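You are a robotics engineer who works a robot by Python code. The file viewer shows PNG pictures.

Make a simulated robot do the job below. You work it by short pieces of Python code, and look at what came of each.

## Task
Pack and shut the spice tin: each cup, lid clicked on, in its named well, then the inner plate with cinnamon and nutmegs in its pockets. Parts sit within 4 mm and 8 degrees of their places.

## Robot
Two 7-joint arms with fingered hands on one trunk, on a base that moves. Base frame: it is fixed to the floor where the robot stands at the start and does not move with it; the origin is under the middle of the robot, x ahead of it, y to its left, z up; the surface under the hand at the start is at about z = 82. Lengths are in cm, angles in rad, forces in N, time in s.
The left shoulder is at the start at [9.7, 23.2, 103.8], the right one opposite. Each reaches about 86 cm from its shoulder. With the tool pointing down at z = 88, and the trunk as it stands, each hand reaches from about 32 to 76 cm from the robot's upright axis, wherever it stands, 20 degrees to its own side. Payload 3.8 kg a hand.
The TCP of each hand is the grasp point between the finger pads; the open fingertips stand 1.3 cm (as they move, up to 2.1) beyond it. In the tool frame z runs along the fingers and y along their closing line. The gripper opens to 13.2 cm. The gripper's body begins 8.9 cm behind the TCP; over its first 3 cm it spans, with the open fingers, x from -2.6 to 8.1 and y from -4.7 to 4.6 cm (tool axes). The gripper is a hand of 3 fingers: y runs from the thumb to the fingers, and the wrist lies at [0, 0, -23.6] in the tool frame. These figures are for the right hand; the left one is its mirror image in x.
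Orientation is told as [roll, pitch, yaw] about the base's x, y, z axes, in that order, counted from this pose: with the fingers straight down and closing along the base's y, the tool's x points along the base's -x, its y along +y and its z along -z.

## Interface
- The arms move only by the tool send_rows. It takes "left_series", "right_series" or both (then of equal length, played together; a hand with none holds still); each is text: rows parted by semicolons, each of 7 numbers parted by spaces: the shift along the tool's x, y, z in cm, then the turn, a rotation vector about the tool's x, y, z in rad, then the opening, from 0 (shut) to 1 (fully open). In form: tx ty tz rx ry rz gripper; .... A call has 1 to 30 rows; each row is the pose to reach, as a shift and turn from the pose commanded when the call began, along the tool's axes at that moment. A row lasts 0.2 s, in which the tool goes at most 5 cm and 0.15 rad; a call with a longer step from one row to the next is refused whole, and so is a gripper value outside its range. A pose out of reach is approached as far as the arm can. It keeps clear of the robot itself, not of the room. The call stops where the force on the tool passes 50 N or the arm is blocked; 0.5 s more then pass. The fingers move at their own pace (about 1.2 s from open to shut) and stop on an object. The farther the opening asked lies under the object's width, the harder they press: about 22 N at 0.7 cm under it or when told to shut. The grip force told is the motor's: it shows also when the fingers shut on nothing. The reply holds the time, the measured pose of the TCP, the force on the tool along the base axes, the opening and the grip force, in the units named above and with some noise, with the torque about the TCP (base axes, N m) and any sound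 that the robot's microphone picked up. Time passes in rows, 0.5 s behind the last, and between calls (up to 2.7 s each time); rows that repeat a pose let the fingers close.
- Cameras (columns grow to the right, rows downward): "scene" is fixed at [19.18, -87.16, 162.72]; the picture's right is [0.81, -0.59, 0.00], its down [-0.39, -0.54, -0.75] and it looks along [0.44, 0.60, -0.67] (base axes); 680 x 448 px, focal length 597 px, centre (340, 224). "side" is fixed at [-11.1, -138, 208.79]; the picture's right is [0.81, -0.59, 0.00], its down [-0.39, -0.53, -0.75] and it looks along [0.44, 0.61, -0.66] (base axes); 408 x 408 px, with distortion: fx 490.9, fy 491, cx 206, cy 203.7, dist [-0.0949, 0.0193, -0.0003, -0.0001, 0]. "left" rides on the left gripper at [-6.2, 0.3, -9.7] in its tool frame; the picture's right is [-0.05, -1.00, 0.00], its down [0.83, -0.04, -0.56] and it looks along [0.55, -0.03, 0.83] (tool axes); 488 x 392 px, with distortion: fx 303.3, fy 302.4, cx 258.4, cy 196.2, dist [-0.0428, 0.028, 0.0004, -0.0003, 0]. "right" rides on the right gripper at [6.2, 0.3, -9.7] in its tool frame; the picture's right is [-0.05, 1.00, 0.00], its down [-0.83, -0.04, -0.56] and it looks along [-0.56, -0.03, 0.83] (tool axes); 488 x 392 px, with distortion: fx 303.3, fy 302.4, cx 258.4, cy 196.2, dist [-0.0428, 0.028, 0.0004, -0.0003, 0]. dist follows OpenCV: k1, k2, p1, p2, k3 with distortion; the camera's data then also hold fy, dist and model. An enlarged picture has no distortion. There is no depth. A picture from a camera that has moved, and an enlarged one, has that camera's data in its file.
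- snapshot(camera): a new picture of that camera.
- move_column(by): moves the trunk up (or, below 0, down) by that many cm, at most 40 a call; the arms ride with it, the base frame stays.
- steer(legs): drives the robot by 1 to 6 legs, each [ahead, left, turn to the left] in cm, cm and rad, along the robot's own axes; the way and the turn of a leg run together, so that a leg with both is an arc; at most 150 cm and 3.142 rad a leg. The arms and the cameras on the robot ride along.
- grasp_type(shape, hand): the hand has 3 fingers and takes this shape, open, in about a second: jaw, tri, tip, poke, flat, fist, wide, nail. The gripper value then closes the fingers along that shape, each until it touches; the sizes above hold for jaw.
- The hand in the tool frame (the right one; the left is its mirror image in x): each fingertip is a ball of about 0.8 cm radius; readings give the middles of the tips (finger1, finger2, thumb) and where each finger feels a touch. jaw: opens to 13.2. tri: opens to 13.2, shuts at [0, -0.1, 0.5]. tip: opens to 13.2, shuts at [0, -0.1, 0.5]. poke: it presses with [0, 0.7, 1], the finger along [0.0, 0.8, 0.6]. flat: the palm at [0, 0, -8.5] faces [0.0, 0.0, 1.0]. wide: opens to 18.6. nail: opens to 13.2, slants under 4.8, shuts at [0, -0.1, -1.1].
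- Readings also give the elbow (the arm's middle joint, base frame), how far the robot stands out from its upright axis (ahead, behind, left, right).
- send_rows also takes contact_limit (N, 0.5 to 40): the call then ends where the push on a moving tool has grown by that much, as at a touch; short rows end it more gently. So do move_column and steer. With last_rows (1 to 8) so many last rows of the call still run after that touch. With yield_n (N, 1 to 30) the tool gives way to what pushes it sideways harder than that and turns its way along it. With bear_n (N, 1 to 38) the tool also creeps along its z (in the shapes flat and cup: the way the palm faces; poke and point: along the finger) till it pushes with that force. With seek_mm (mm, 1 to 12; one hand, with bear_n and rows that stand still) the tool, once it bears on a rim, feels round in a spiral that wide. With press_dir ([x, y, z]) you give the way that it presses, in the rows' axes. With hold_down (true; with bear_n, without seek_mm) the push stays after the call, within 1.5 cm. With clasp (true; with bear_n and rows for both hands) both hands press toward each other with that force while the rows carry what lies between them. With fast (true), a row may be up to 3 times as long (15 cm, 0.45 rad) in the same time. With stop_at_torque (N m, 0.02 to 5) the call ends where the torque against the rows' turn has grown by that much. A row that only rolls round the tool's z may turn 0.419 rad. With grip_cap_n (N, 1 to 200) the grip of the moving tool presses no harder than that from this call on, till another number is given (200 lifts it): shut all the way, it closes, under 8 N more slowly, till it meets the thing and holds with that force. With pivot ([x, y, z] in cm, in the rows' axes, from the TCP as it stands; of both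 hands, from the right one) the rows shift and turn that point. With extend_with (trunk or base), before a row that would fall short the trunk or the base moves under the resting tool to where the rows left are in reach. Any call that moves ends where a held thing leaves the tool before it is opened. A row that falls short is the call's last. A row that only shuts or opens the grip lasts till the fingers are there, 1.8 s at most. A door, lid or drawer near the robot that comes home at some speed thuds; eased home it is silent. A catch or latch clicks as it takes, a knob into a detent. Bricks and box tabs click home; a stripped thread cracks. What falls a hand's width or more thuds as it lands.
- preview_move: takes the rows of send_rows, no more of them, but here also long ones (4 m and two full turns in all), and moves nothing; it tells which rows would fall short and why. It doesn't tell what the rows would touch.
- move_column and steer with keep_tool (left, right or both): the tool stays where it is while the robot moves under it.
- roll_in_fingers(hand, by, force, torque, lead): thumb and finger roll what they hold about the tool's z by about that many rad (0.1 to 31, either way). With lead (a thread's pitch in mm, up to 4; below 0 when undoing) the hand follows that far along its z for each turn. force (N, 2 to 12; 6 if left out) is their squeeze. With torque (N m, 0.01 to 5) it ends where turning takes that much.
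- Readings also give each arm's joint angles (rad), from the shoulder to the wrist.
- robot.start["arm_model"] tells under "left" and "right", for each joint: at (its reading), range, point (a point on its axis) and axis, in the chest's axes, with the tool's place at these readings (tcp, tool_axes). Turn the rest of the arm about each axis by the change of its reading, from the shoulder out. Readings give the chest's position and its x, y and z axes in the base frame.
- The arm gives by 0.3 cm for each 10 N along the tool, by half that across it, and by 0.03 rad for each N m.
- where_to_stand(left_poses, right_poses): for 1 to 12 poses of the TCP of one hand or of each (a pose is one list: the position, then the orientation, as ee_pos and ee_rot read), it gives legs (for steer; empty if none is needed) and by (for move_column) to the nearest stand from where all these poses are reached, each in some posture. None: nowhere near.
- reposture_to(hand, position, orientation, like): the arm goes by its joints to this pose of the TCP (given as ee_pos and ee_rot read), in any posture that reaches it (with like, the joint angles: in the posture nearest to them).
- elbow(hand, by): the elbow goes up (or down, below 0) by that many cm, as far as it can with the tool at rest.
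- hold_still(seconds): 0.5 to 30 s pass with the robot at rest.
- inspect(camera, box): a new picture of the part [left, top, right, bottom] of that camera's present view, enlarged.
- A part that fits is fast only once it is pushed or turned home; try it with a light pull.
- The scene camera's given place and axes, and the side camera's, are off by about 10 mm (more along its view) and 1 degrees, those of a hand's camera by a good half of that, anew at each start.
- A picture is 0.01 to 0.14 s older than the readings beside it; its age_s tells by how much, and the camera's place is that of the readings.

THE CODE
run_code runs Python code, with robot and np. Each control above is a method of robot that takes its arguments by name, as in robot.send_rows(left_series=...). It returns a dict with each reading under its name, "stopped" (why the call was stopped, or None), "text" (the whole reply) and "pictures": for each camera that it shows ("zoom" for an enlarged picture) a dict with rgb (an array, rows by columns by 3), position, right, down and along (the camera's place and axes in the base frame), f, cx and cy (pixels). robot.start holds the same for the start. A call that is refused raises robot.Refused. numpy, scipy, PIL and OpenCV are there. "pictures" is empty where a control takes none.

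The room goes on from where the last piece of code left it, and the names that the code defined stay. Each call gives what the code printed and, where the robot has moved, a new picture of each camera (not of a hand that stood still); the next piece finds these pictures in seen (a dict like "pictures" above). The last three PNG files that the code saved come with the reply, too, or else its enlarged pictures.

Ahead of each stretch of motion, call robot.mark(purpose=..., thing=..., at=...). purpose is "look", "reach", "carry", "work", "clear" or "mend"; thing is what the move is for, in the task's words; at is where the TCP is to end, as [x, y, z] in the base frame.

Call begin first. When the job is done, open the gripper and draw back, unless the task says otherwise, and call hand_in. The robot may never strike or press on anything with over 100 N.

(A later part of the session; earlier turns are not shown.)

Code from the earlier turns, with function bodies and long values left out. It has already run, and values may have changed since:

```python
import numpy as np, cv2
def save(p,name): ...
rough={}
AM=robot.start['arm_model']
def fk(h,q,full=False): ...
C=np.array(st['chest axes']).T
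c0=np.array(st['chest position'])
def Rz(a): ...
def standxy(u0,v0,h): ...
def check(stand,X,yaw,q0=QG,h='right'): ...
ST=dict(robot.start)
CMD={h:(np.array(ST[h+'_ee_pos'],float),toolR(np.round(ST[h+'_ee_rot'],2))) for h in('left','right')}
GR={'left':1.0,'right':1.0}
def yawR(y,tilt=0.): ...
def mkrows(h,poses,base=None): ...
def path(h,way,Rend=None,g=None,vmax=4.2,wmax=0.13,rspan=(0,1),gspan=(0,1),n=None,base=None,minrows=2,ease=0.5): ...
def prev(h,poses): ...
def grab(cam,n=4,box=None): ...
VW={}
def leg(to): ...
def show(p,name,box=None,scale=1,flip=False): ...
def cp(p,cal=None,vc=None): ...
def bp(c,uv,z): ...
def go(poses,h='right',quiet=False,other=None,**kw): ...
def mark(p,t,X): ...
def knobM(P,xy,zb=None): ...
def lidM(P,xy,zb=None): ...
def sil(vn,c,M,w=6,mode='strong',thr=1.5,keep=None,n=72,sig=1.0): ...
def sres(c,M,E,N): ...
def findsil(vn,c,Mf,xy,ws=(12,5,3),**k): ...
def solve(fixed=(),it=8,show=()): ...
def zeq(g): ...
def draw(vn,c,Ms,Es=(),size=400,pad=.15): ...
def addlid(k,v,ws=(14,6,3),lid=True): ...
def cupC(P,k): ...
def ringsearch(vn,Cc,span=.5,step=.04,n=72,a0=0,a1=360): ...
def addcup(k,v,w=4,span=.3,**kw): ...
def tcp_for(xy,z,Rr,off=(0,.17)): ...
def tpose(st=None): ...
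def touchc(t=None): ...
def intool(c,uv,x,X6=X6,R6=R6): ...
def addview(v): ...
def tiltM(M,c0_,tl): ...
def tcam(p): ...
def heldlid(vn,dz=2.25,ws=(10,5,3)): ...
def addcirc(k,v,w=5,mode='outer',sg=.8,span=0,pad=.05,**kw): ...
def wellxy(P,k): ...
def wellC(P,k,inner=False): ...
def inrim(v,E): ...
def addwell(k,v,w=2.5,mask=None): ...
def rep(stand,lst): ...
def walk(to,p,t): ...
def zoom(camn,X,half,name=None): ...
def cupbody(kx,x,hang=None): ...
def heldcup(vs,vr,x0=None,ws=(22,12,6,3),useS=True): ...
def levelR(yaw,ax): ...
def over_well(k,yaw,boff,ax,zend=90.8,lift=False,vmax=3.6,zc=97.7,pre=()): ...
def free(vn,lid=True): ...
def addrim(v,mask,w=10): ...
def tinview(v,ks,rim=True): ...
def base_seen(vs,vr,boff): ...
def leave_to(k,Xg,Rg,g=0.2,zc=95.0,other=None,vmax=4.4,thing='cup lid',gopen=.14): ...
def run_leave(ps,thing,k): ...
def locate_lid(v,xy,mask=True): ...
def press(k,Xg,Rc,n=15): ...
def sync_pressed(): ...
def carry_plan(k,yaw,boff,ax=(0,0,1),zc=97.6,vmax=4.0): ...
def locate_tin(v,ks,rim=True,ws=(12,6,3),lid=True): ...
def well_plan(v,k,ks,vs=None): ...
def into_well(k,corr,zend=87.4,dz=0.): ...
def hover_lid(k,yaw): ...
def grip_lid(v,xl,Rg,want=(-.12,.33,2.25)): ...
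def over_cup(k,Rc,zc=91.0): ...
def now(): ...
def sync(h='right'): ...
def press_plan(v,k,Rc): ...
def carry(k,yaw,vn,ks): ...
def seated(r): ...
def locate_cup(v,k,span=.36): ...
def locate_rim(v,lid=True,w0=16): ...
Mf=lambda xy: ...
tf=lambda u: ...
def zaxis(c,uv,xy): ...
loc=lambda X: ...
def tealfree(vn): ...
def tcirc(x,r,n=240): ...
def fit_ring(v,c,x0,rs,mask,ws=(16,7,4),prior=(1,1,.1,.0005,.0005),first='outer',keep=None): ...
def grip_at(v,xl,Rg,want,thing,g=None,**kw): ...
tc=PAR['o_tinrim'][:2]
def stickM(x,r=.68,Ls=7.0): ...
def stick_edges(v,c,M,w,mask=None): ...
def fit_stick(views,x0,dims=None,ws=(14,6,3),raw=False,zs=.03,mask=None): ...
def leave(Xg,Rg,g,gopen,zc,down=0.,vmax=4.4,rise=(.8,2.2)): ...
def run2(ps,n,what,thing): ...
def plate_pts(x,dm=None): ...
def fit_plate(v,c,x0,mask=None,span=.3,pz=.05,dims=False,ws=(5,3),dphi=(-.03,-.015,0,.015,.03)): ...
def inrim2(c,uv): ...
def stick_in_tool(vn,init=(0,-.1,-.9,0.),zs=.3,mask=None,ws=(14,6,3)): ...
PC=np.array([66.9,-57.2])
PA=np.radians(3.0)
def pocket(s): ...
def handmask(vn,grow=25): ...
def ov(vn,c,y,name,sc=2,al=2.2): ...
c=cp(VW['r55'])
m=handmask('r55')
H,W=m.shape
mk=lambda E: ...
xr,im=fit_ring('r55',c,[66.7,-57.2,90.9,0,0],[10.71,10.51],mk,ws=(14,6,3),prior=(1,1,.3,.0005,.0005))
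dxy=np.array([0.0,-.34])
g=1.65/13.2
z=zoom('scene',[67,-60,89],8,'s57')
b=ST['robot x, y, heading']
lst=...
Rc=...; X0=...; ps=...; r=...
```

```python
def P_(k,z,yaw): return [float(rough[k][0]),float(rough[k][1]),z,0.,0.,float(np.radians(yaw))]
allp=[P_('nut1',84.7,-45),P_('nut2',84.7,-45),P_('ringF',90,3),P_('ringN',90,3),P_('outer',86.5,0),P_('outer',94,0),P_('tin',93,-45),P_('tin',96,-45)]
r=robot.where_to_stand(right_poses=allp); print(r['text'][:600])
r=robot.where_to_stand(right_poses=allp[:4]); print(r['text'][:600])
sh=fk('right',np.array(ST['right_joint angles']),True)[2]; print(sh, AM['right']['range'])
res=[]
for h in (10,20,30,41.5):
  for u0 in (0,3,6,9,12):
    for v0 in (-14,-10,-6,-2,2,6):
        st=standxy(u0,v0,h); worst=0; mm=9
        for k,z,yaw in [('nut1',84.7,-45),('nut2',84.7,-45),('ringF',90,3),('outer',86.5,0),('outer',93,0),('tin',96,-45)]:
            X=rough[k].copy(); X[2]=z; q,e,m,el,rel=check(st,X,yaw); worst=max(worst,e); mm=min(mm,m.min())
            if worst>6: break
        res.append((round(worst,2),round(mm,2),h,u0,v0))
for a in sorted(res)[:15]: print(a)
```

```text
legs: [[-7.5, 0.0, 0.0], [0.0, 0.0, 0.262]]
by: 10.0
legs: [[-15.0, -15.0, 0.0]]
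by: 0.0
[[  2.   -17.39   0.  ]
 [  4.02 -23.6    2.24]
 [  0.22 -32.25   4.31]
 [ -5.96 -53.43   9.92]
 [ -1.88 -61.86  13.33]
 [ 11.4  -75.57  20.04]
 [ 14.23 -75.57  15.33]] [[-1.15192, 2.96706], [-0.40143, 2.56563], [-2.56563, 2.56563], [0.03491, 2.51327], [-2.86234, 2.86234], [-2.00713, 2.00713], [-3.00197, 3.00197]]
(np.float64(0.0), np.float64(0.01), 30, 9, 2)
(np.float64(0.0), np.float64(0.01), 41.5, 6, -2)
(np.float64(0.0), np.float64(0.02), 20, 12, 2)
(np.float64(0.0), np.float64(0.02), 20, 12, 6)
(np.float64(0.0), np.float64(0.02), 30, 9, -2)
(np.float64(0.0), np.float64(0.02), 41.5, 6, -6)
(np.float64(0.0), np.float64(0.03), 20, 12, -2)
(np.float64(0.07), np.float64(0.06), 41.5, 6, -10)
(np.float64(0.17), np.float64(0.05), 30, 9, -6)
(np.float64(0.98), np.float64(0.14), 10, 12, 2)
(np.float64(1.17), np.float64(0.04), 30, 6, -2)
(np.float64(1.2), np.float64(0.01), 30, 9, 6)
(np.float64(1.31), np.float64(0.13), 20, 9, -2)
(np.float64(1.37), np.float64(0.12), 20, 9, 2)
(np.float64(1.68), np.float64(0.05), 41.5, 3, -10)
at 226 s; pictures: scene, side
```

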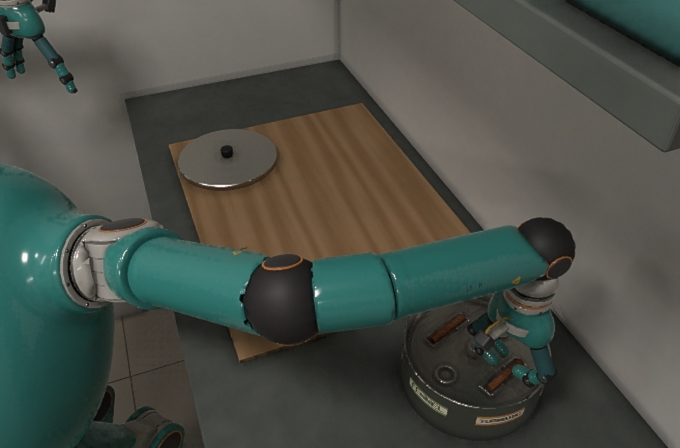

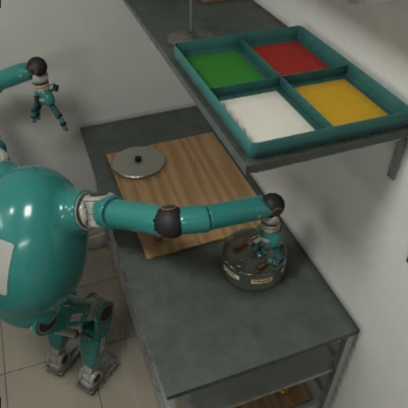

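```python
def wd(st,k,z):
    X=rough[k].copy(); X[2]=z+23.6; Rb=Rz(st[2]); s=Rb@(C@sh[1]+c0)+np.r_[st[:2],0]; return np.linalg.norm(X-s)
for h in (35,41.5):
  for u0,v0 in ((5,-6),(6,-4),(6,-6),(6,-8),(7,-6),(7,-8),(7,-10),(8,-8),(8,-10)):
    st=standxy(u0,v0,h); out=[]
    for k,z,yaw in [('nut1',84.6,-45),('nut2',84.6,-45),('ringF',90,3),('ringN',90,3),('outer',86.5,0),('outer',93,0),('tin',96,-45)]:
        X=rough[k].copy(); X[2]=z; q,e,m,el,rel=check(st,X,yaw); out.append(f"{k}:e{e:.1f} q2 {q[1]:.2f} q4 {q[3]:.2f} m{m.min():.2f}({m.argmin()+1})")
    print(h,u0,v0,' | '.join(out))
```

```text
35 5 -6 nut1:e0.0 q2 2.03 q4 2.39 m0.12(4) | nut2:e0.0 q2 1.78 q4 2.33 m0.18(4) | ringF:e0.0 q2 1.46 q4 0.28 m0.25(4) | ringN:e0.0 q2 2.11 q4 1.33 m0.45(2) | outer:e0.0 q2 0.35 q4 0.56 m0.36(6) | outer:e0.0 q2 0.23 q4 0.26 m0.23(4) | tin:e0.0 q2 1.82 q4 0.88 m0.16(6)
35 6 -4 nut1:e0.0 q2 2.13 q4 2.44 m0.08(4) | nut2:e0.0 q2 1.86 q4 2.39 m0.12(4) | ringF:e0.0 q2 1.57 q4 0.44 m0.28(6) | ringN:e0.0 q2 2.16 q4 1.33 m0.41(2) | outer:e0.0 q2 0.49 q4 0.84 m0.40(6) | outer:e0.0 q2 0.46 q4 0.73 m0.30(6) | tin:e0.0 q2 1.87 q4 0.91 m0.17(6)
35 6 -6 nut1:e0.0 q2 2.04 q4 2.42 m0.09(4) | nut2:e0.0 q2 1.78 q4 2.37 m0.15(4) | ringF:e0.0 q2 1.60 q4 0.55 m0.29(6) | ringN:e0.0 q2 2.15 q4 1.38 m0.42(2) | outer:e0.0 q2 0.37 q4 0.64 m0.37(6) | outer:e0.0 q2 0.32 q4 0.45 m0.26(6) | tin:e0.0 q2 1.87 q4 0.96 m0.17(6)
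35 6 -8 nut1:e0.0 q2 1.94 q4 2.41 m0.11(4) | nut2:e0.0 q2 1.70 q4 2.34 m0.18(4) | ringF:e0.0 q2 1.60 q4 0.63 m0.30(6) | ringN:e0.0 q2 2.13 q4 1.42 m0.43(2) | outer:e0.2 q2 0.14 q4 0.19 m0.16(4) | outer:e1.4 q2 0.11 q4 0.05 m0.01(4) | tin:e0.0 q2 1.86 q4 1.01 m0.17(6)
35 7 -6 nut1:e0.0 q2 2.05 q4 2.46 m0.06(4) | nut2:e0.0 q2 1.78 q4 2.40 m0.12(4) | ringF:e0.0 q2 1.67 q4 0.70 m0.31(6) | ringN:e0.0 q2 2.18 q4 1.43 m0.39(2) | outer:e0.0 q2 0.39 q4 0.71 m0.38(6) | outer:e0.0 q2 0.35 q4 0.56 m0.27(6) | tin:e0.0 q2 1.91 q4 1.04 m0.18(6)
35 7 -8 nut1:e0.0 q2 1.95 q4 2.44 m0.07(4) | nut2:e0.0 q2 1.70 q4 2.37 m0.15(4) | ringF:e0.0 q2 1.66 q4 0.75 m0.31(6) | ringN:e0.0 q2 2.16 q4 1.47 m0.40(2) | outer:e0.0 q2 0.23 q4 0.40 m0.34(6) | outer:e0.9 q2 0.22 q4 0.32 m0.23(6) | tin:e0.0 q2 1.89 q4 1.08 m0.18(6)
35 7 -10 nut1:e0.0 q2 1.86 q4 2.42 m0.09(4) | nut2:e0.0 q2 1.63 q4 2.33 m0.18(4) | ringF:e0.0 q2 1.65 q4 0.80 m0.32(6) | ringN:e0.0 q2 2.15 q4 1.50 m0.42(2) | outer:e1.8 q2 0.21 q4 0.40 m0.35(6) | outer:e2.6 q2 0.14 q4 0.17 m0.14(4) | tin:e0.0 q2 1.88 q4 1.12 m0.17(6)
35 8 -8 nut1:e0.0 q2 1.96 q4 2.47 m0.04(4) | nut2:e0.0 q2 1.70 q4 2.40 m0.11(4) | ringF:e0.0 q2 1.72 q4 0.85 m0.32(6) | ringN:e0.0 q2 2.20 q4 1.52 m0.37(2) | outer:e0.0 q2 0.27 q4 0.52 m0.35(6) | outer:e0.2 q2 0.14 q4 0.19 m0.15(4) | tin:e0.0 q2 1.93 q4 1.14 m0.19(6)
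35 8 -10 nut1:e0.0 q2 1.86 q4 2.45 m0.06(4) | nut2:e0.0 q2 1.62 q4 2.36 m0.15(4) | ringF:e0.0 q2 1.70 q4 0.90 m0.32(6) | ringN:e0.0 q2 2.18 q4 1.55 m0.39(2) | outer:e1.2 q2 0.17 q4 0.34 m0.30(4) | outer:e2.2 q2 0.07 q4 0.05 m0.01(4) | tin:e0.0 q2 1.91 q4 1.18 m0.18(6)
41.5 5 -6 nut1:e0.0 q2 2.26 q4 2.46 m0.06(4) | nut2:e0.0 q2 2.01 q4 2.41 m0.11(4) | ringF:e0.0 q2 1.72 q4 0.50 m0.30(6) | ringN:e0.0 q2 2.28 q4 1.35 m0.29(2) | outer:e0.0 q2 0.63 q4 0.90 m0.41(6) | outer:e0.0 q2 0.60 q4 0.80 m0.31(6) | tin:e0.0 q2 2.02 q4 0.91 m0.23(6)
41.5 6 -4 nut1:e0.0 q2 2.35 q4 2.50 m0.01(4) | nut2:e0.0 q2 2.11 q4 2.46 m0.05(4) | ringF:e0.0 q2 1.78 q4 0.56 m0.31(6) | ringN:e0.0 q2 2.32 q4 1.35 m0.25(2) | outer:e0.0 q2 0.72 q4 1.09 m0.43(6) | outer:e0.0 q2 0.71 q4 1.00 m0.33(6) | tin:e0.0 q2 2.08 q4 0.93 m0.27(6)
41.5 6 -6 nut1:e0.0 q2 2.27 q4 2.49 m0.02(4) | nut2:e0.0 q2 2.01 q4 2.44 m0.08(4) | ringF:e0.0 q2 1.80 q4 0.65 m0.32(6) | ringN:e0.0 q2 2.31 q4 1.40 m0.26(2) | outer:e0.0 q2 0.63 q4 0.95 m0.41(6) | outer:e0.0 q2 0.62 q4 0.85 m0.31(6) | tin:e0.0 q2 2.08 q4 0.99 m0.27(6)
41.5 6 -8 nut1:e0.0 q2 2.20 q4 2.48 m0.04(4) | nut2:e0.0 q2 1.92 q4 2.41 m0.10(4) | ringF:e0.0 q2 1.80 q4 0.73 m0.32(6) | ringN:e0.0 q2 2.30 q4 1.44 m0.27(2) | outer:e0.0 q2 0.54 q4 0.78 m0.39(6) | outer:e0.0 q2 0.50 q4 0.65 m0.28(6) | tin:e0.0 q2 2.07 q4 1.04 m0.27(6)
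41.5 7 -6 nut1:e0.8 q2 2.29 q4 2.51 m0.00(4) | nut2:e0.0 q2 2.02 q4 2.47 m0.04(4) | ringF:e0.0 q2 1.86 q4 0.77 m0.34(6) | ringN:e0.0 q2 2.34 q4 1.45 m0.22(2) | outer:e0.0 q2 0.64 q4 0.99 m0.42(6) | outer:e0.0 q2 0.63 q4 0.90 m0.32(6) | tin:e0.0 q2 2.13 q4 1.06 m0.31(6)
41.5 7 -8 nut1:e0.0 q2 2.21 q4 2.51 m0.00(4) | nut2:e0.0 q2 1.92 q4 2.44 m0.07(4) | ringF:e0.0 q2 1.86 q4 0.83 m0.34(6) | ringN:e0.0 q2 2.33 q4 1.49 m0.23(2) | outer:e0.0 q2 0.55 q4 0.83 m0.40(6) | outer:e0.0 q2 0.52 q4 0.71 m0.29(6) | tin:e0.0 q2 2.12 q4 1.11 m0.30(6)
41.5 7 -10 nut1:e0.0 q2 2.12 q4 2.49 m0.02(4) | nut2:e0.0 q2 1.83 q4 2.42 m0.10(4) | ringF:e0.0 q2 1.85 q4 0.88 m0.34(6) | ringN:e0.0 q2 2.32 q4 1.53 m0.25(2) | outer:e0.0 q2 0.43 q4 0.62 m0.37(6) | outer:e0.0 q2 0.36 q4 0.42 m0.25(6) | tin:e0.0 q2 2.10 q4 1.15 m0.30(6)
41.5 8 -8 nut1:e2.0 q2 2.22 q4 2.51 m0.00(4) | nut2:e0.0 q2 1.91 q4 2.48 m0.04(4) | ringF:e0.0 q2 1.91 q4 0.92 m0.36(6) | ringN:e0.0 q2 2.36 q4 1.54 m0.20(2) | outer:e0.0 q2 0.55 q4 0.88 m0.40(6) | outer:e0.0 q2 0.53 q4 0.77 m0.30(6) | tin:e0.0 q2 2.16 q4 1.17 m0.33(6)
41.5 8 -10 nut1:e0.6 q2 2.13 q4 2.51 m0.00(4) | nut2:e0.0 q2 1.82 q4 2.45 m0.07(4) | ringF:e0.0 q2 1.90 q4 0.96 m0.36(6) | ringN:e0.0 q2 2.35 q4 1.58 m0.22(2) | outer:e0.0 q2 0.45 q4 0.69 m0.38(6) | outer:e0.0 q2 0.40 q4 0.52 m0.27(6) | tin:e0.0 q2 2.15 q4 1.21 m0.32(6)
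at 226 s; pictures: none, as the robot has not moved
```

```python
to=standxy(5.0,-8.0,41.5); b=np.array(ST['robot x, y, heading']); print(to,leg(to))
sh_=np.r_[b[:2]-to[:2],0]; Rg=yawR(-58); Xg=np.r_[rough['nut2'][:2],90.5]+sh_
sync(); X0,Rc=CMD['right']; d=Xg[:2]-X0[:2]; D_=np.linalg.norm(d); d/=D_
way=[np.r_[X0[:2]+d*1.2,92.9],np.r_[X0[:2]+d*10,93.8],np.r_[X0[:2]+d*26,93.2],Xg]
ps=path('right',way,Rg,g=3.7/13.2,vmax=4.4,rspan=(.05,.9),gspan=(.15,.8),ease=.6)
print([p[0].round(1).tolist() for p in ps])
r=prev('right',ps)
if 'every row' in r['text']:
    mark('reach','nutmeg',Xg); r=go(ps)
    if not r['stopped']:
        r=walk(to,'reach','nutmeg')
        VW['r58']=grab('right',3); show(VW['r58'],'a.png',scale=.75)
        z=zoom('scene',[66.9,-57.2,89],11,'s58'); show(z,'b.png',scale=1.5)
```

```text
[ 2.65 -9.05  0.45] [-9.465855753108565, 0.9681054783955149, -0.0007050529854629728]
[[66.9, -62.1, 92.5], [66.6, -60.4, 93.2], [66.0, -57.4, 93.6], [65.2, -53.6, 93.8], [64.4, -49.7, 93.8], [63.6, -45.7, 93.6], [62.7, -41.5, 93.4], [61.9, -37.3, 93.2], [61.1, -33.3, 92.9], [60.3, -29.5, 92.4], [59.6, -26.0, 91.8], [59.0, -23.1, 91.3], [58.5, -20.7, 90.8], [58.2, -19.0, 90.5]]
14 rows: every row is in reach
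t 229.3 stopped None | pos [58.11, -19.1, 90.31] rot [-0.003, -0.002, -1.01] F [0.3, 0.2, 0.4] T [0.01, 0.02, -0.01] gap 3.59 grip 0.0
   q [1.468, 1.925, -0.63, 2.32, 1.981, -1.585, 0.794] tips [[1.2, 2.58, -1.04], [-1.18, 2.63, -1.08], [0.08, -2.78, -1.19]]
    {"right joints allow a turn about the tool's z of": [2.094, -3.665], 'stops so far': 1}
t 230.8 stopped None | pos [49.02, -22.25, 90.46] rot [-0.001, -0.001, -1.01] F [-0.5, -0.2, 0.2] T [0.04, -0.01, -0.01] gap 3.58 grip 0.1
   q [1.468, 1.929, -0.63, 2.321, 1.984, -1.581, 0.794] tips [[1.2, 2.58, -1.04], [-1.18, 2.63, -1.08], [0.08, -2.78, -1.19]]
    {'stops so far': 1}
base [2.54, -8.91, 0.449] u,v,h 4.9 -7.9 41.4 left elbow v 45.2
at 231 s; pictures: scene, right, left, side, a.png, b.png
```

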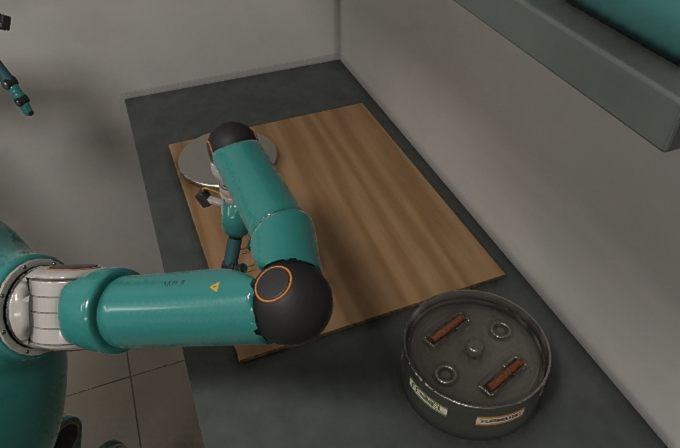

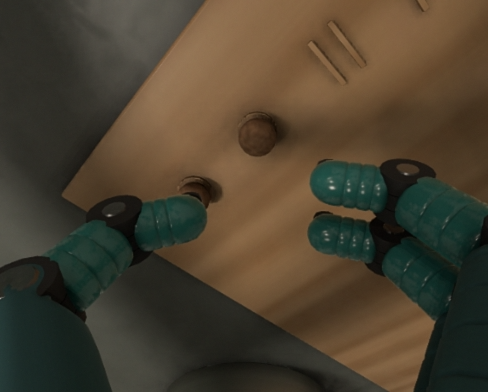

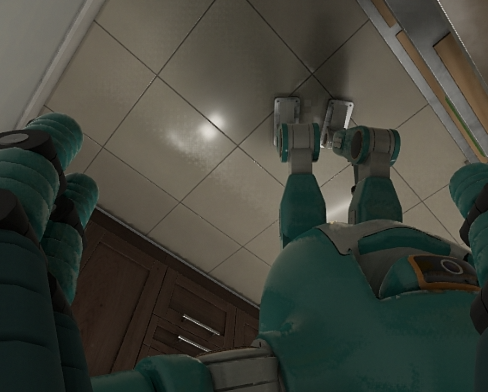

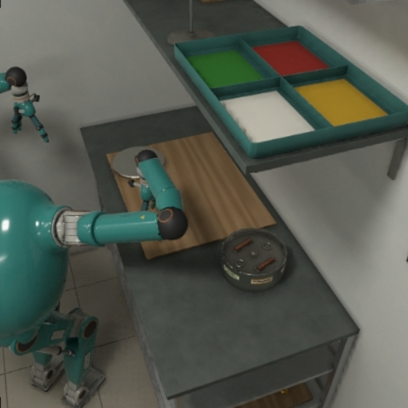

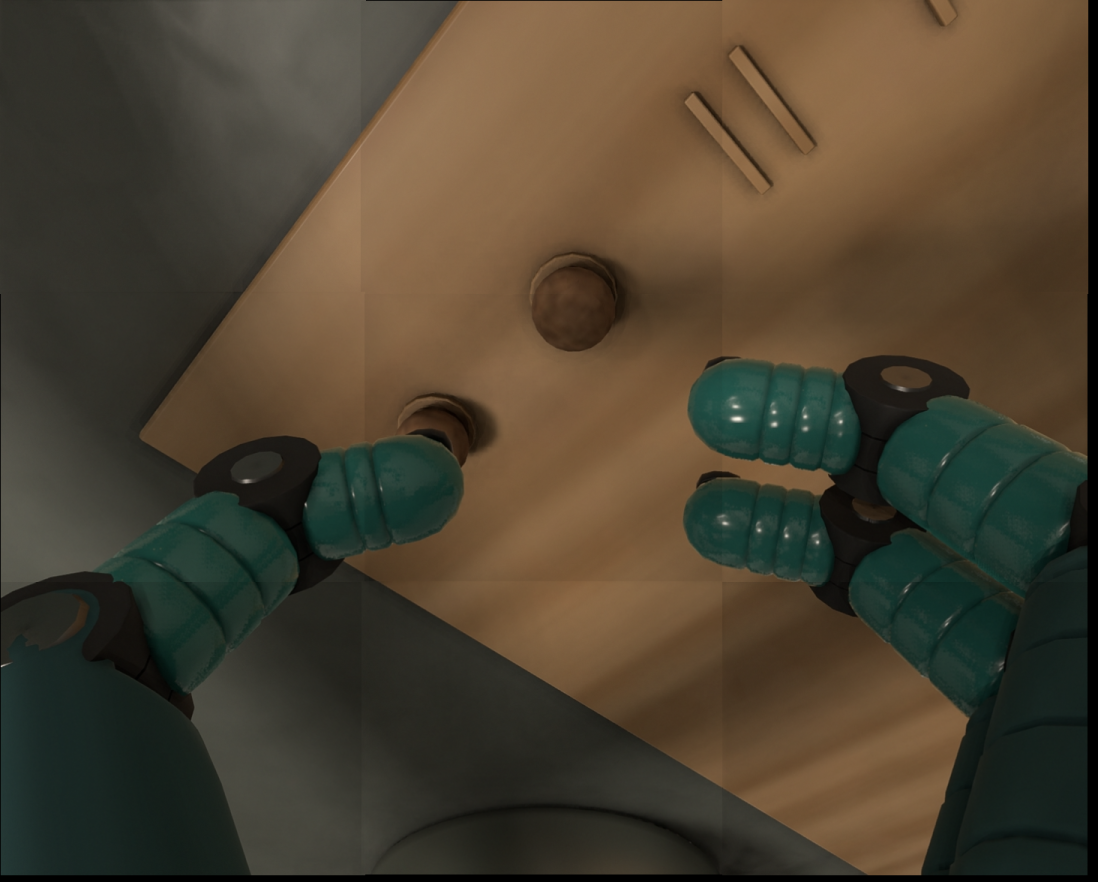

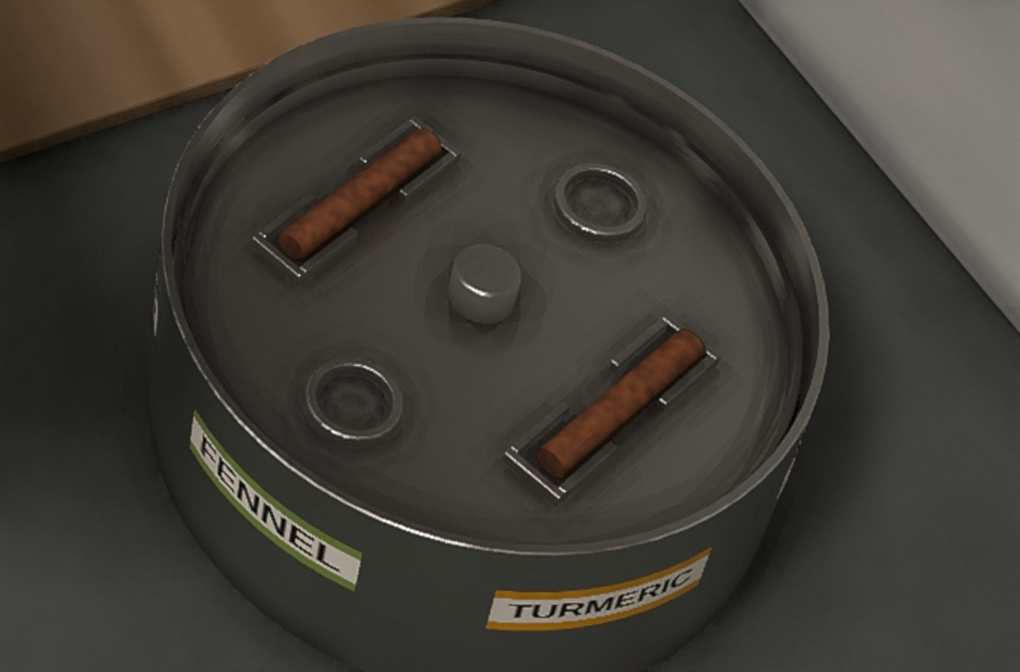

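```python
cs=cp(VW['s58']); m=handmask('s58',grow=4); H,W=m.shape
mk=lambda E:m[np.clip(E[:,1].astype(int),0,H-1),np.clip(E[:,0].astype(int),0,W-1)]==0
y,im=fit_plate('s58',cs,[66.9,-57.25,88.87,np.radians(3)],mask=mk,span=.25,pz=.02,dphi=(-.015,0,.015)); save(im,'b.png')
for s in (1,-1):
    pk=y[:2]+s*5.51*np.array([-np.sin(y[3]),np.cos(y[3])])
    x,ims=fit_stick(['s58'],[pk[0]+.01,pk[1]+.01,89.0,y[3]+.002],raw=True,zs=.01,ws=(8,5,3)); print('   offset from pocket',x[:2]-pk)
z=zoom('right',[49.24,-22.28,84.2],2.2,'r58z'); ov('r58z',cp(z),None,'a.png',al=1.6); print(z['position'],VW['r58']['position'])
```

```text
plate [ 66.9  -57.1   88.87] deg 2.91 n 243 / 244 med 0.38 
stick [ 66.68 -51.7   89.  ] deg 3.5 r,L [0.57 7.  ] med 0.15 [90]
   offset from pocket [ 0.07 -0.1 ]
stick [ 67.35 -62.78  89.  ] deg 2.9 r,L [0.57 7.  ] med 0.22 [90]
   offset from pocket [ 0.17 -0.18]
[ 46.06 -16.76 100.19] [ 46.06 -16.76 100.19]
at 231 s; pictures: b.png, a.png
```

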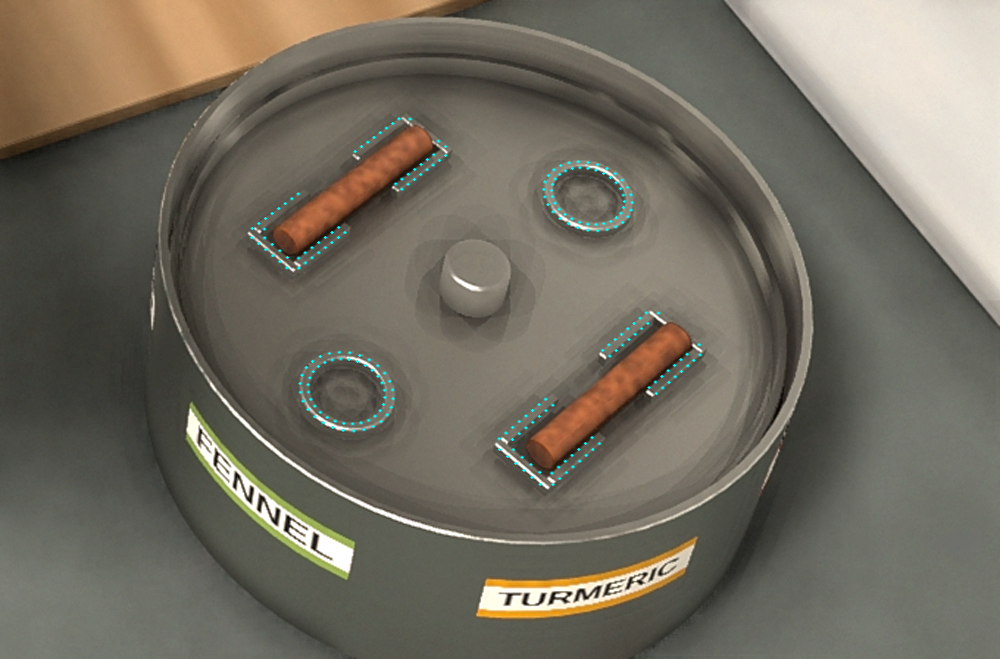

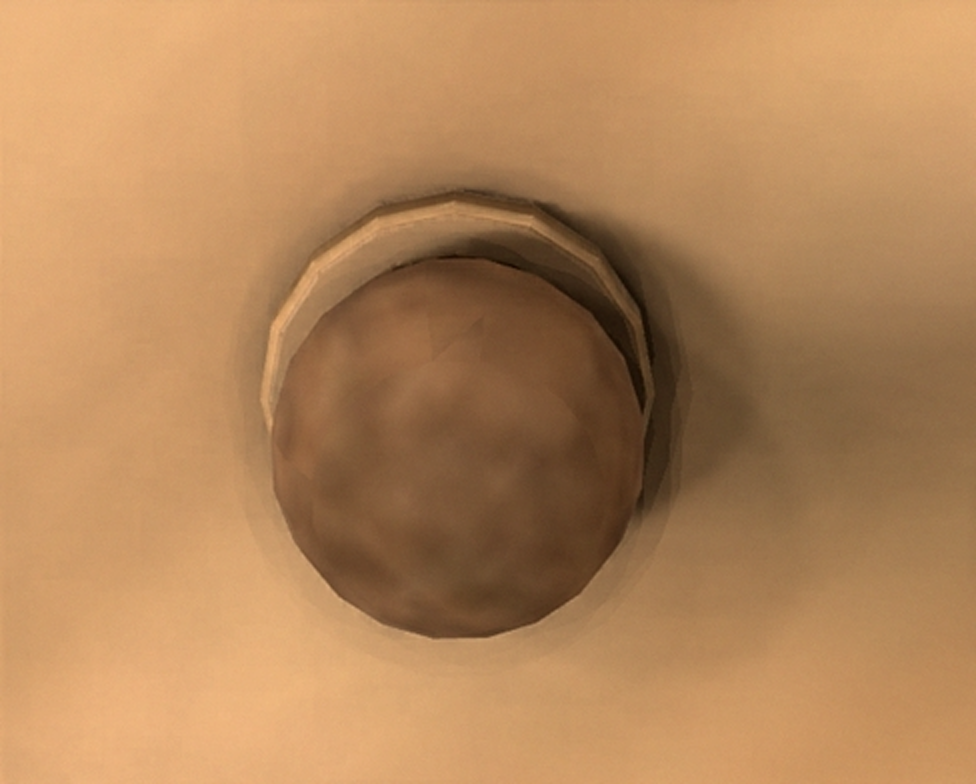

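```python
def ball(vn,l,r_,t,b_,zz=None,rad=None,sc=2):
    c=cp(VW[vn]); uv=(np.array([(l+r_)/2,(t+b_)/2])+.5)/sc-.5
    def ray(q): d=c[1].T@np.array([(q[0]-c[3])/c[2],(q[1]-c[4])/c[2],1]); return d/np.linalg.norm(d)
    pts=(np.array([[l,(t+b_)/2],[r_,(t+b_)/2],[(l+r_)/2,t],[(l+r_)/2,b_]])+.5)/sc-.5
    R_=[ray(q) for q in pts]; d=sum(R_); d/=np.linalg.norm(d); al=np.mean([np.arccos(d@q) for q in R_])
    D_=rad/np.sin(al) if rad else (zz-c[0][2])/d[2]
    return c[0]+d*D_, D_*np.sin(al)
Xv,Rv=tcam(VW['r58'])
for zz in (84.2,84.3,84.4):
    P,rr=ball('r58z',272,645,257,637,zz=zz); print(P,rr,Rv.T@(P-Xv))
cz=cp(VW['r58z'])
for zz in (83.3,83.45):
    Q=bp(cz,np.array([[260,402],[655,392],[455,200]])/2-.25,zz); print(zz,Q,(Q[0]+Q[1])/2,np.linalg.norm(Q[0]-Q[1]))
print(Xv,CMD['right'][0])
```

```text
[ 49.22 -22.29  84.2 ] 1.0861265937492817 [-0.17  0.05  6.29]
[ 49.2  -22.25  84.3 ] 1.0794588876396771 [-0.13  0.05  6.19]
[ 49.18 -22.22  84.4 ] 1.0727911815300721 [-0.08  0.06  6.09]
83.3 [[ 48.2  -22.94  83.3 ]
 [ 50.27 -21.71  83.3 ]
 [ 48.63 -21.27  83.3 ]] [ 49.24 -22.33  83.3 ] 2.408600902868367
83.45 [[ 48.18 -22.88  83.45]
 [ 50.24 -21.67  83.45]
 [ 48.61 -21.23  83.45]] [ 49.21 -22.28  83.45] 2.387582659386817
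[ 49.09 -22.17  90.49] [ 49.06 -22.21  90.47]
at 231 s; pictures: none, as the robot has not moved
```

```python
P,rr=ball('r58z',272,645,257,637,zz=84.26); X0,Rc=CMD['right']; g=GR['right']
Xg=X0+(P-Xv)-Rc@np.array([0,.18,-1.2]); print(Xg)
ps=path('right',[Xg+[0,0,3],Xg],Rc,g=g,vmax=1.9,ease=1.0)
r=prev('right',ps)
if 'every row' in r['text']:
    mark('reach','nutmeg',Xg); r=go(ps)
    VW['r59']=grab('right',2); show(VW['r59'],'a.png')
    z=zoom('right',P,2.6,'r59z'); ov('r59z',cp(z),None,'b.png',al=1.6)
```

```text
[ 49.02 -22.4   83.05]
6 rows: every row is in reach
t 232.3 stopped None | pos [49.03, -22.41, 82.92] rot [-0.003, -0.001, -1.01] F [0.6, -0.1, 0.0] T [-0.01, -0.03, 0.02] gap 3.58 grip 0.1
   q [1.314, 1.909, -0.738, 2.389, 1.791, -1.388, 0.819] tips [[1.2, 2.58, -1.04], [-1.18, 2.63, -1.08], [0.08, -2.78, -1.19]]
    {"right joints allow a turn about the tool's z of": [2.094, -3.665], 'stops so far': 1}
at 232 s; pictures: scene, right, side, a.png, b.png
```

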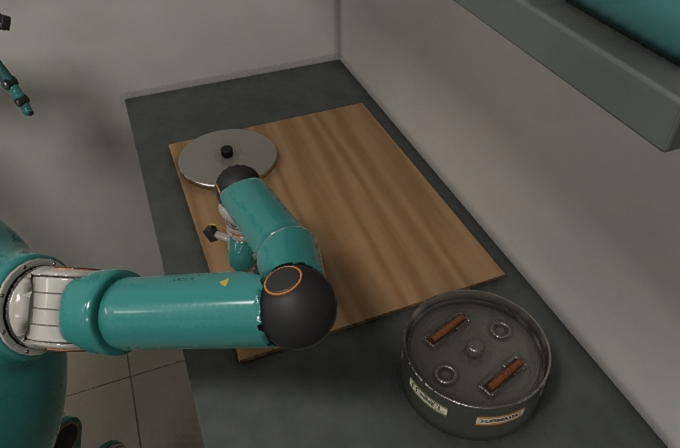

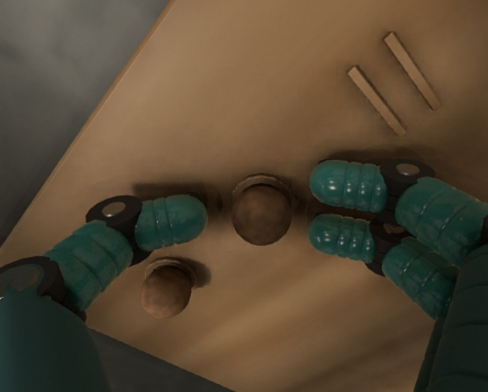

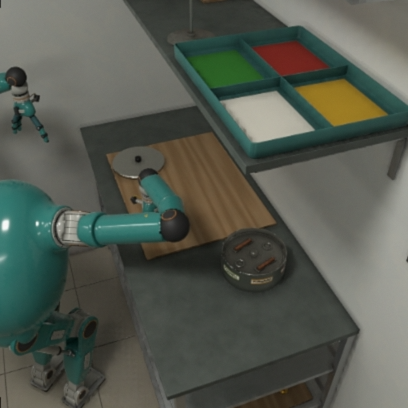

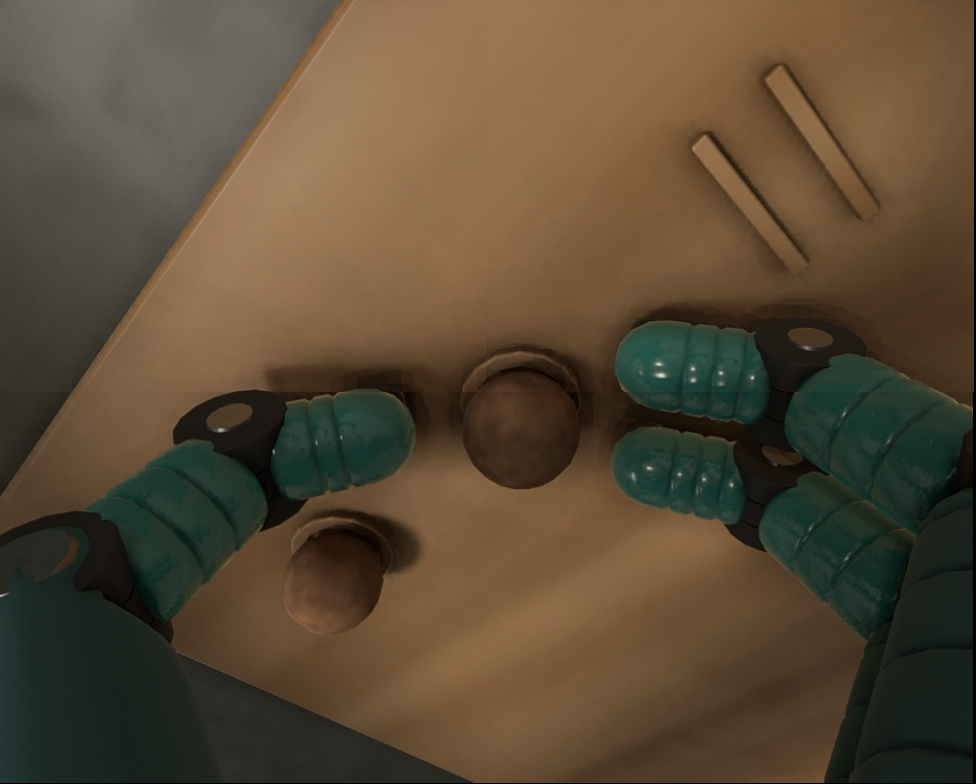

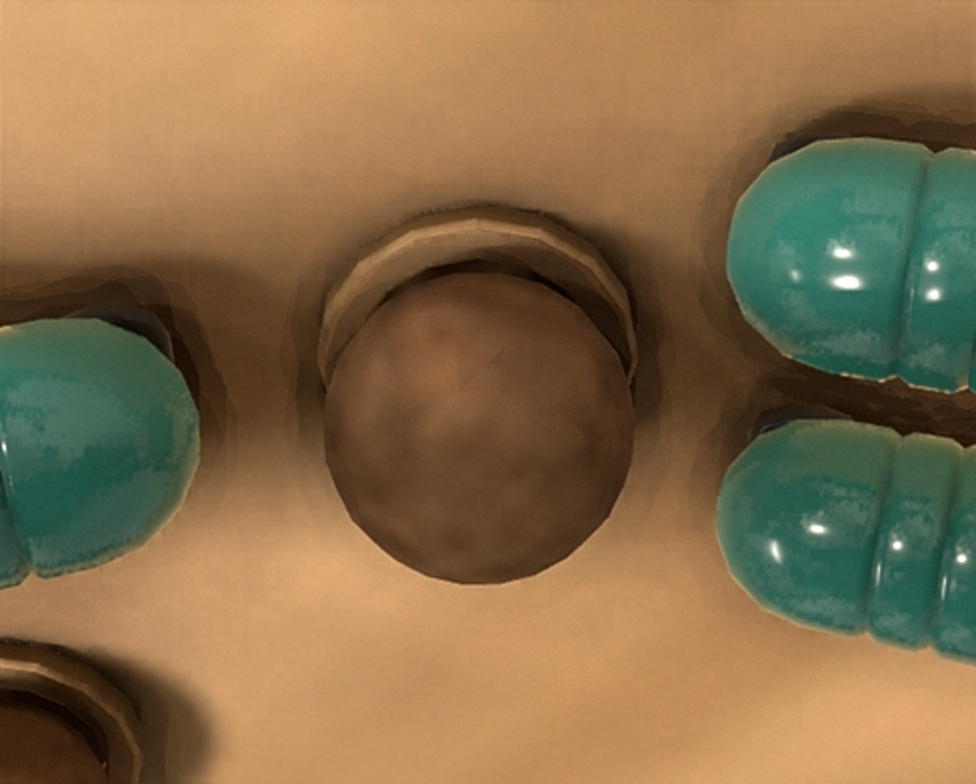

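```python
Xv,Rv=tcam(VW['r59']); P,rr=ball('r59z',325,635,272,585,rad=1.08); rel=Rv.T@(P-Xv); print(P,rel,Xv)
P1,_=ball('r59',282,382,531,634,rad=1.08,sc=1); print('other',P1, ball('r59',282,382,531,634,zz=P[2],sc=1))
if abs(rel[0])<.3 and -1.5<rel[2]<-1.0:
    X0,Rc=CMD['right']
    mark('reach','nutmeg',X0); r=go([(X0,Rc,0.0)]*3,grip_cap_n=4); print(r.get('right_touch'))
    if not r['stopped'] and r['right_finger_gap']>1.2:
        mark('carry','nutmeg',X0+[0,0,1.7]); r=go([(X0+[0,0,a],Rc,0.0) for a in (.3,.9,1.7)]); print(r.get('right_touch'))
    VW['r60']=grab('right',2); show(VW['r60'],'a.png')
    z=zoom('right',P+[0,0,1.7],2.6,'r60z'); ov('r60z',cp(z),None,'b.png',al=1.6)
```

```text
[ 49.28 -22.29  84.34] [-0.05  0.18 -1.27] [ 49.09 -22.35  83.06]
other [ 47.7  -28.01  84.37] (array([ 47.7 , -28.05,  84.34]), np.float64(1.0841855371548446))
t 234.1 stopped None | pos [49.03, -22.42, 82.95] rot [-0.001, -0.001, -1.01] F [3.7, 0.8, 1.7] T [-0.01, -0.05, 0.01] gap 1.35 grip 4.0
   q [1.316, 1.909, -0.737, 2.389, 1.791, -1.388, 0.819] tips [[1.2, 1.17, -1.09], [-1.25, 1.48, -1.03], [-0.01, -1.65, -1.24]]
    {'left_mean force': [0.03, -0.07, 0.14], 'right_mean force': [0.87, 0.21, 0.36], 'right_touch': [[0.52, 0.87, -1.12], [-0.65, 0.95, -0.48], [0.04, -0.88, -1.23]], "right joints allow a turn about the tool's z of": [2.094, -3.665], 'stops so far': 1}
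[[0.52, 0.87, -1.12], [-0.65, 0.95, -0.48], [0.04, -0.88, -1.23]]
t 235.1 stopped None | pos [48.92, -22.55, 84.72] rot [-0.004, -0.002, -1.008] F [0.9, 0.6, -0.2] T [-0.01, 0.0, 0.04] gap 1.13 grip 2.8
   q [1.342, 1.925, -0.707, 2.382, 1.843, -1.422, 0.808] tips [[1.2, 1.17, -1.09], [-1.21, 1.3, -1.07], [-0.01, -1.65, -1.24]]
    {'right_touch': [[0.59, 0.89, -1.05], [-0.64, 0.82, -1.17], [0.1, -0.88, -1.19]], "right joints allow a turn about the tool's z of": [2.094, -3.665], 'stops so far': 1}
[[0.59, 0.89, -1.05], [-0.64, 0.82, -1.17], [0.1, -0.88, -1.19]]
at 235 s; pictures: scene, right, side, a.png, b.png
```

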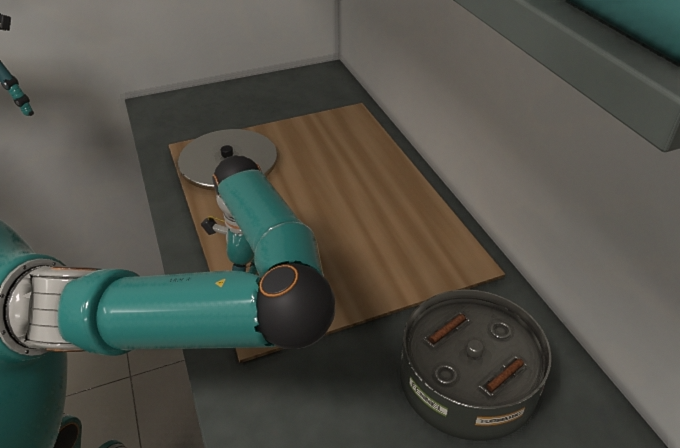

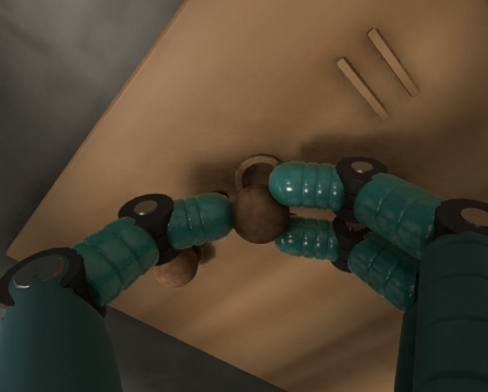

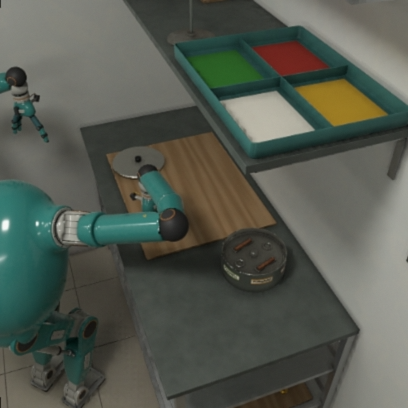

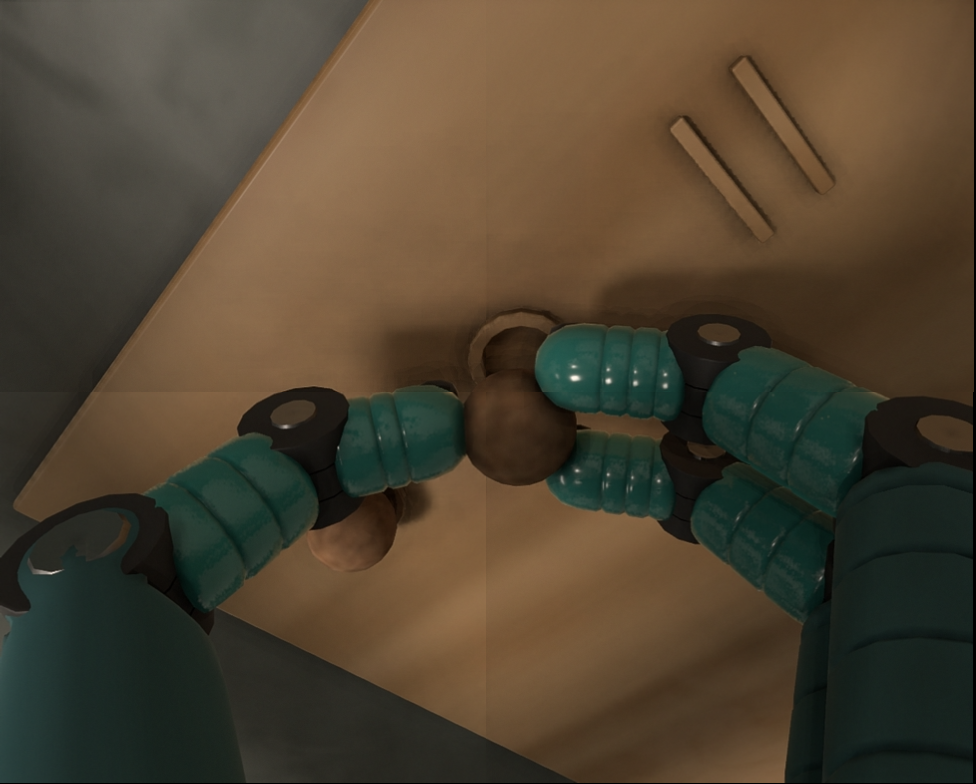

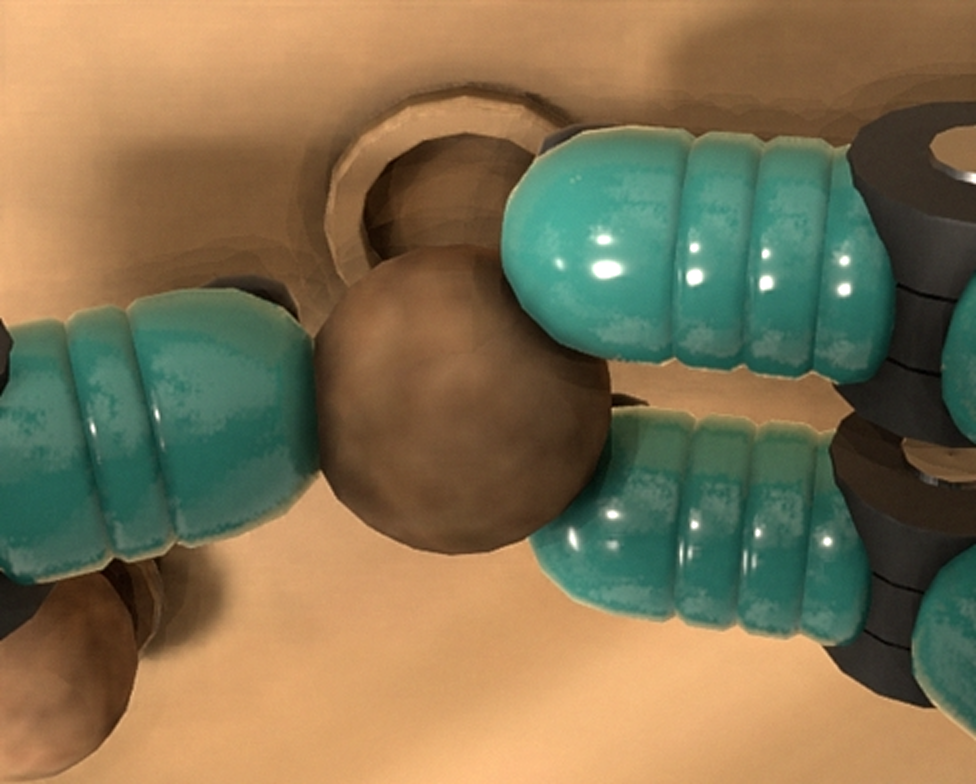

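```python
Xv,Rv=tcam(VW['r60']); P,_=ball('r60z',308,612,245,553,rad=1.08); reln=Rv.T@(P-Xv); print(reln)
PC=np.array([66.87,-57.17]); ringF=PC+6.21*np.array([np.cos(PA),np.sin(PA)]); ringN=PC-6.21*np.array([np.cos(PA),np.sin(PA)])
Rg=yawR(0); Xg=np.r_[ringF-(Rg@reln)[:2],90.6]
X0,Rc=CMD['right']; d=Xg[:2]-X0[:2]; D_=np.linalg.norm(d); d/=D_
way=[np.r_[X0[:2]+d*3.5,88.0],np.r_[X0[:2]+d*17,92.4],np.r_[X0[:2]+d*30,93.0],np.r_[Xg[:2]-d*3.5,92.3],Xg]
ps=path('right',way,Rg,g=0.0,vmax=3.2,rspan=(.08,.9),ease=.7)
print([p[0].round(1).tolist() for p in ps])
r=prev('right',ps)
if 'every row' in r['text']:
    mark('carry','nutmeg',Xg); r=go(ps); print(r.get('right_touch'))
    VW['r61']=grab('right',3); show(VW['r61'],'a.png',scale=.75)
    z=zoom('right',np.r_[ringF,89.8],3.2,'r61z'); ov('r61z',cp(z),None,'b.png',al=1.8)
    z=zoom('scene',np.r_[ringF,90],6,'s61'); show(z,'c.png',scale=1.5)
```

```text
[-0.09  0.14 -1.11]
[[49.4, -22.9, 85.5], [50.0, -23.8, 86.5], [50.7, -24.9, 87.7], [51.8, -26.4, 88.7], [53.0, -28.2, 89.8], [54.5, -30.3, 90.8], [56.2, -32.7, 91.6], [57.9, -35.2, 92.2], [59.6, -37.7, 92.5], [61.4, -40.3, 92.7], [63.2, -42.9, 92.9], [65.0, -45.4, 93.0], [66.6, -47.8, 93.0], [68.2, -50.1, 92.9], [69.6, -52.1, 92.6], [70.8, -53.9, 92.3], [71.8, -55.3, 91.8], [72.5, -56.3, 91.1], [73.0, -57.0, 90.6]]
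19 rows: every row is in reach
t 239.3 stopped None | pos [72.92, -57.02, 90.68] rot [-0.002, -0.003, -0.004] F [-0.1, 0.3, -0.4] T [-0.03, -0.01, 0.0] gap 1.13 grip 2.6
   q [1.552, 1.707, -0.857, 0.586, 1.569, -1.768, -1.796] tips [[1.2, 1.17, -1.09], [-1.18, 1.39, -0.96], [-0.01, -1.7, -1.35]]
    {'right_touch': [[0.65, 0.77, -1.11], [-0.79, 0.76, -1.04], [0.12, -0.92, -1.27]], "right joints allow a turn about the tool's z of": [4.712, -1.047], 'stops so far': 1}
[[0.65, 0.77, -1.11], [-0.79, 0.76, -1.04], [0.12, -0.92, -1.27]]
at 239 s; pictures: scene, right, side, a.png, b.png, c.png
```

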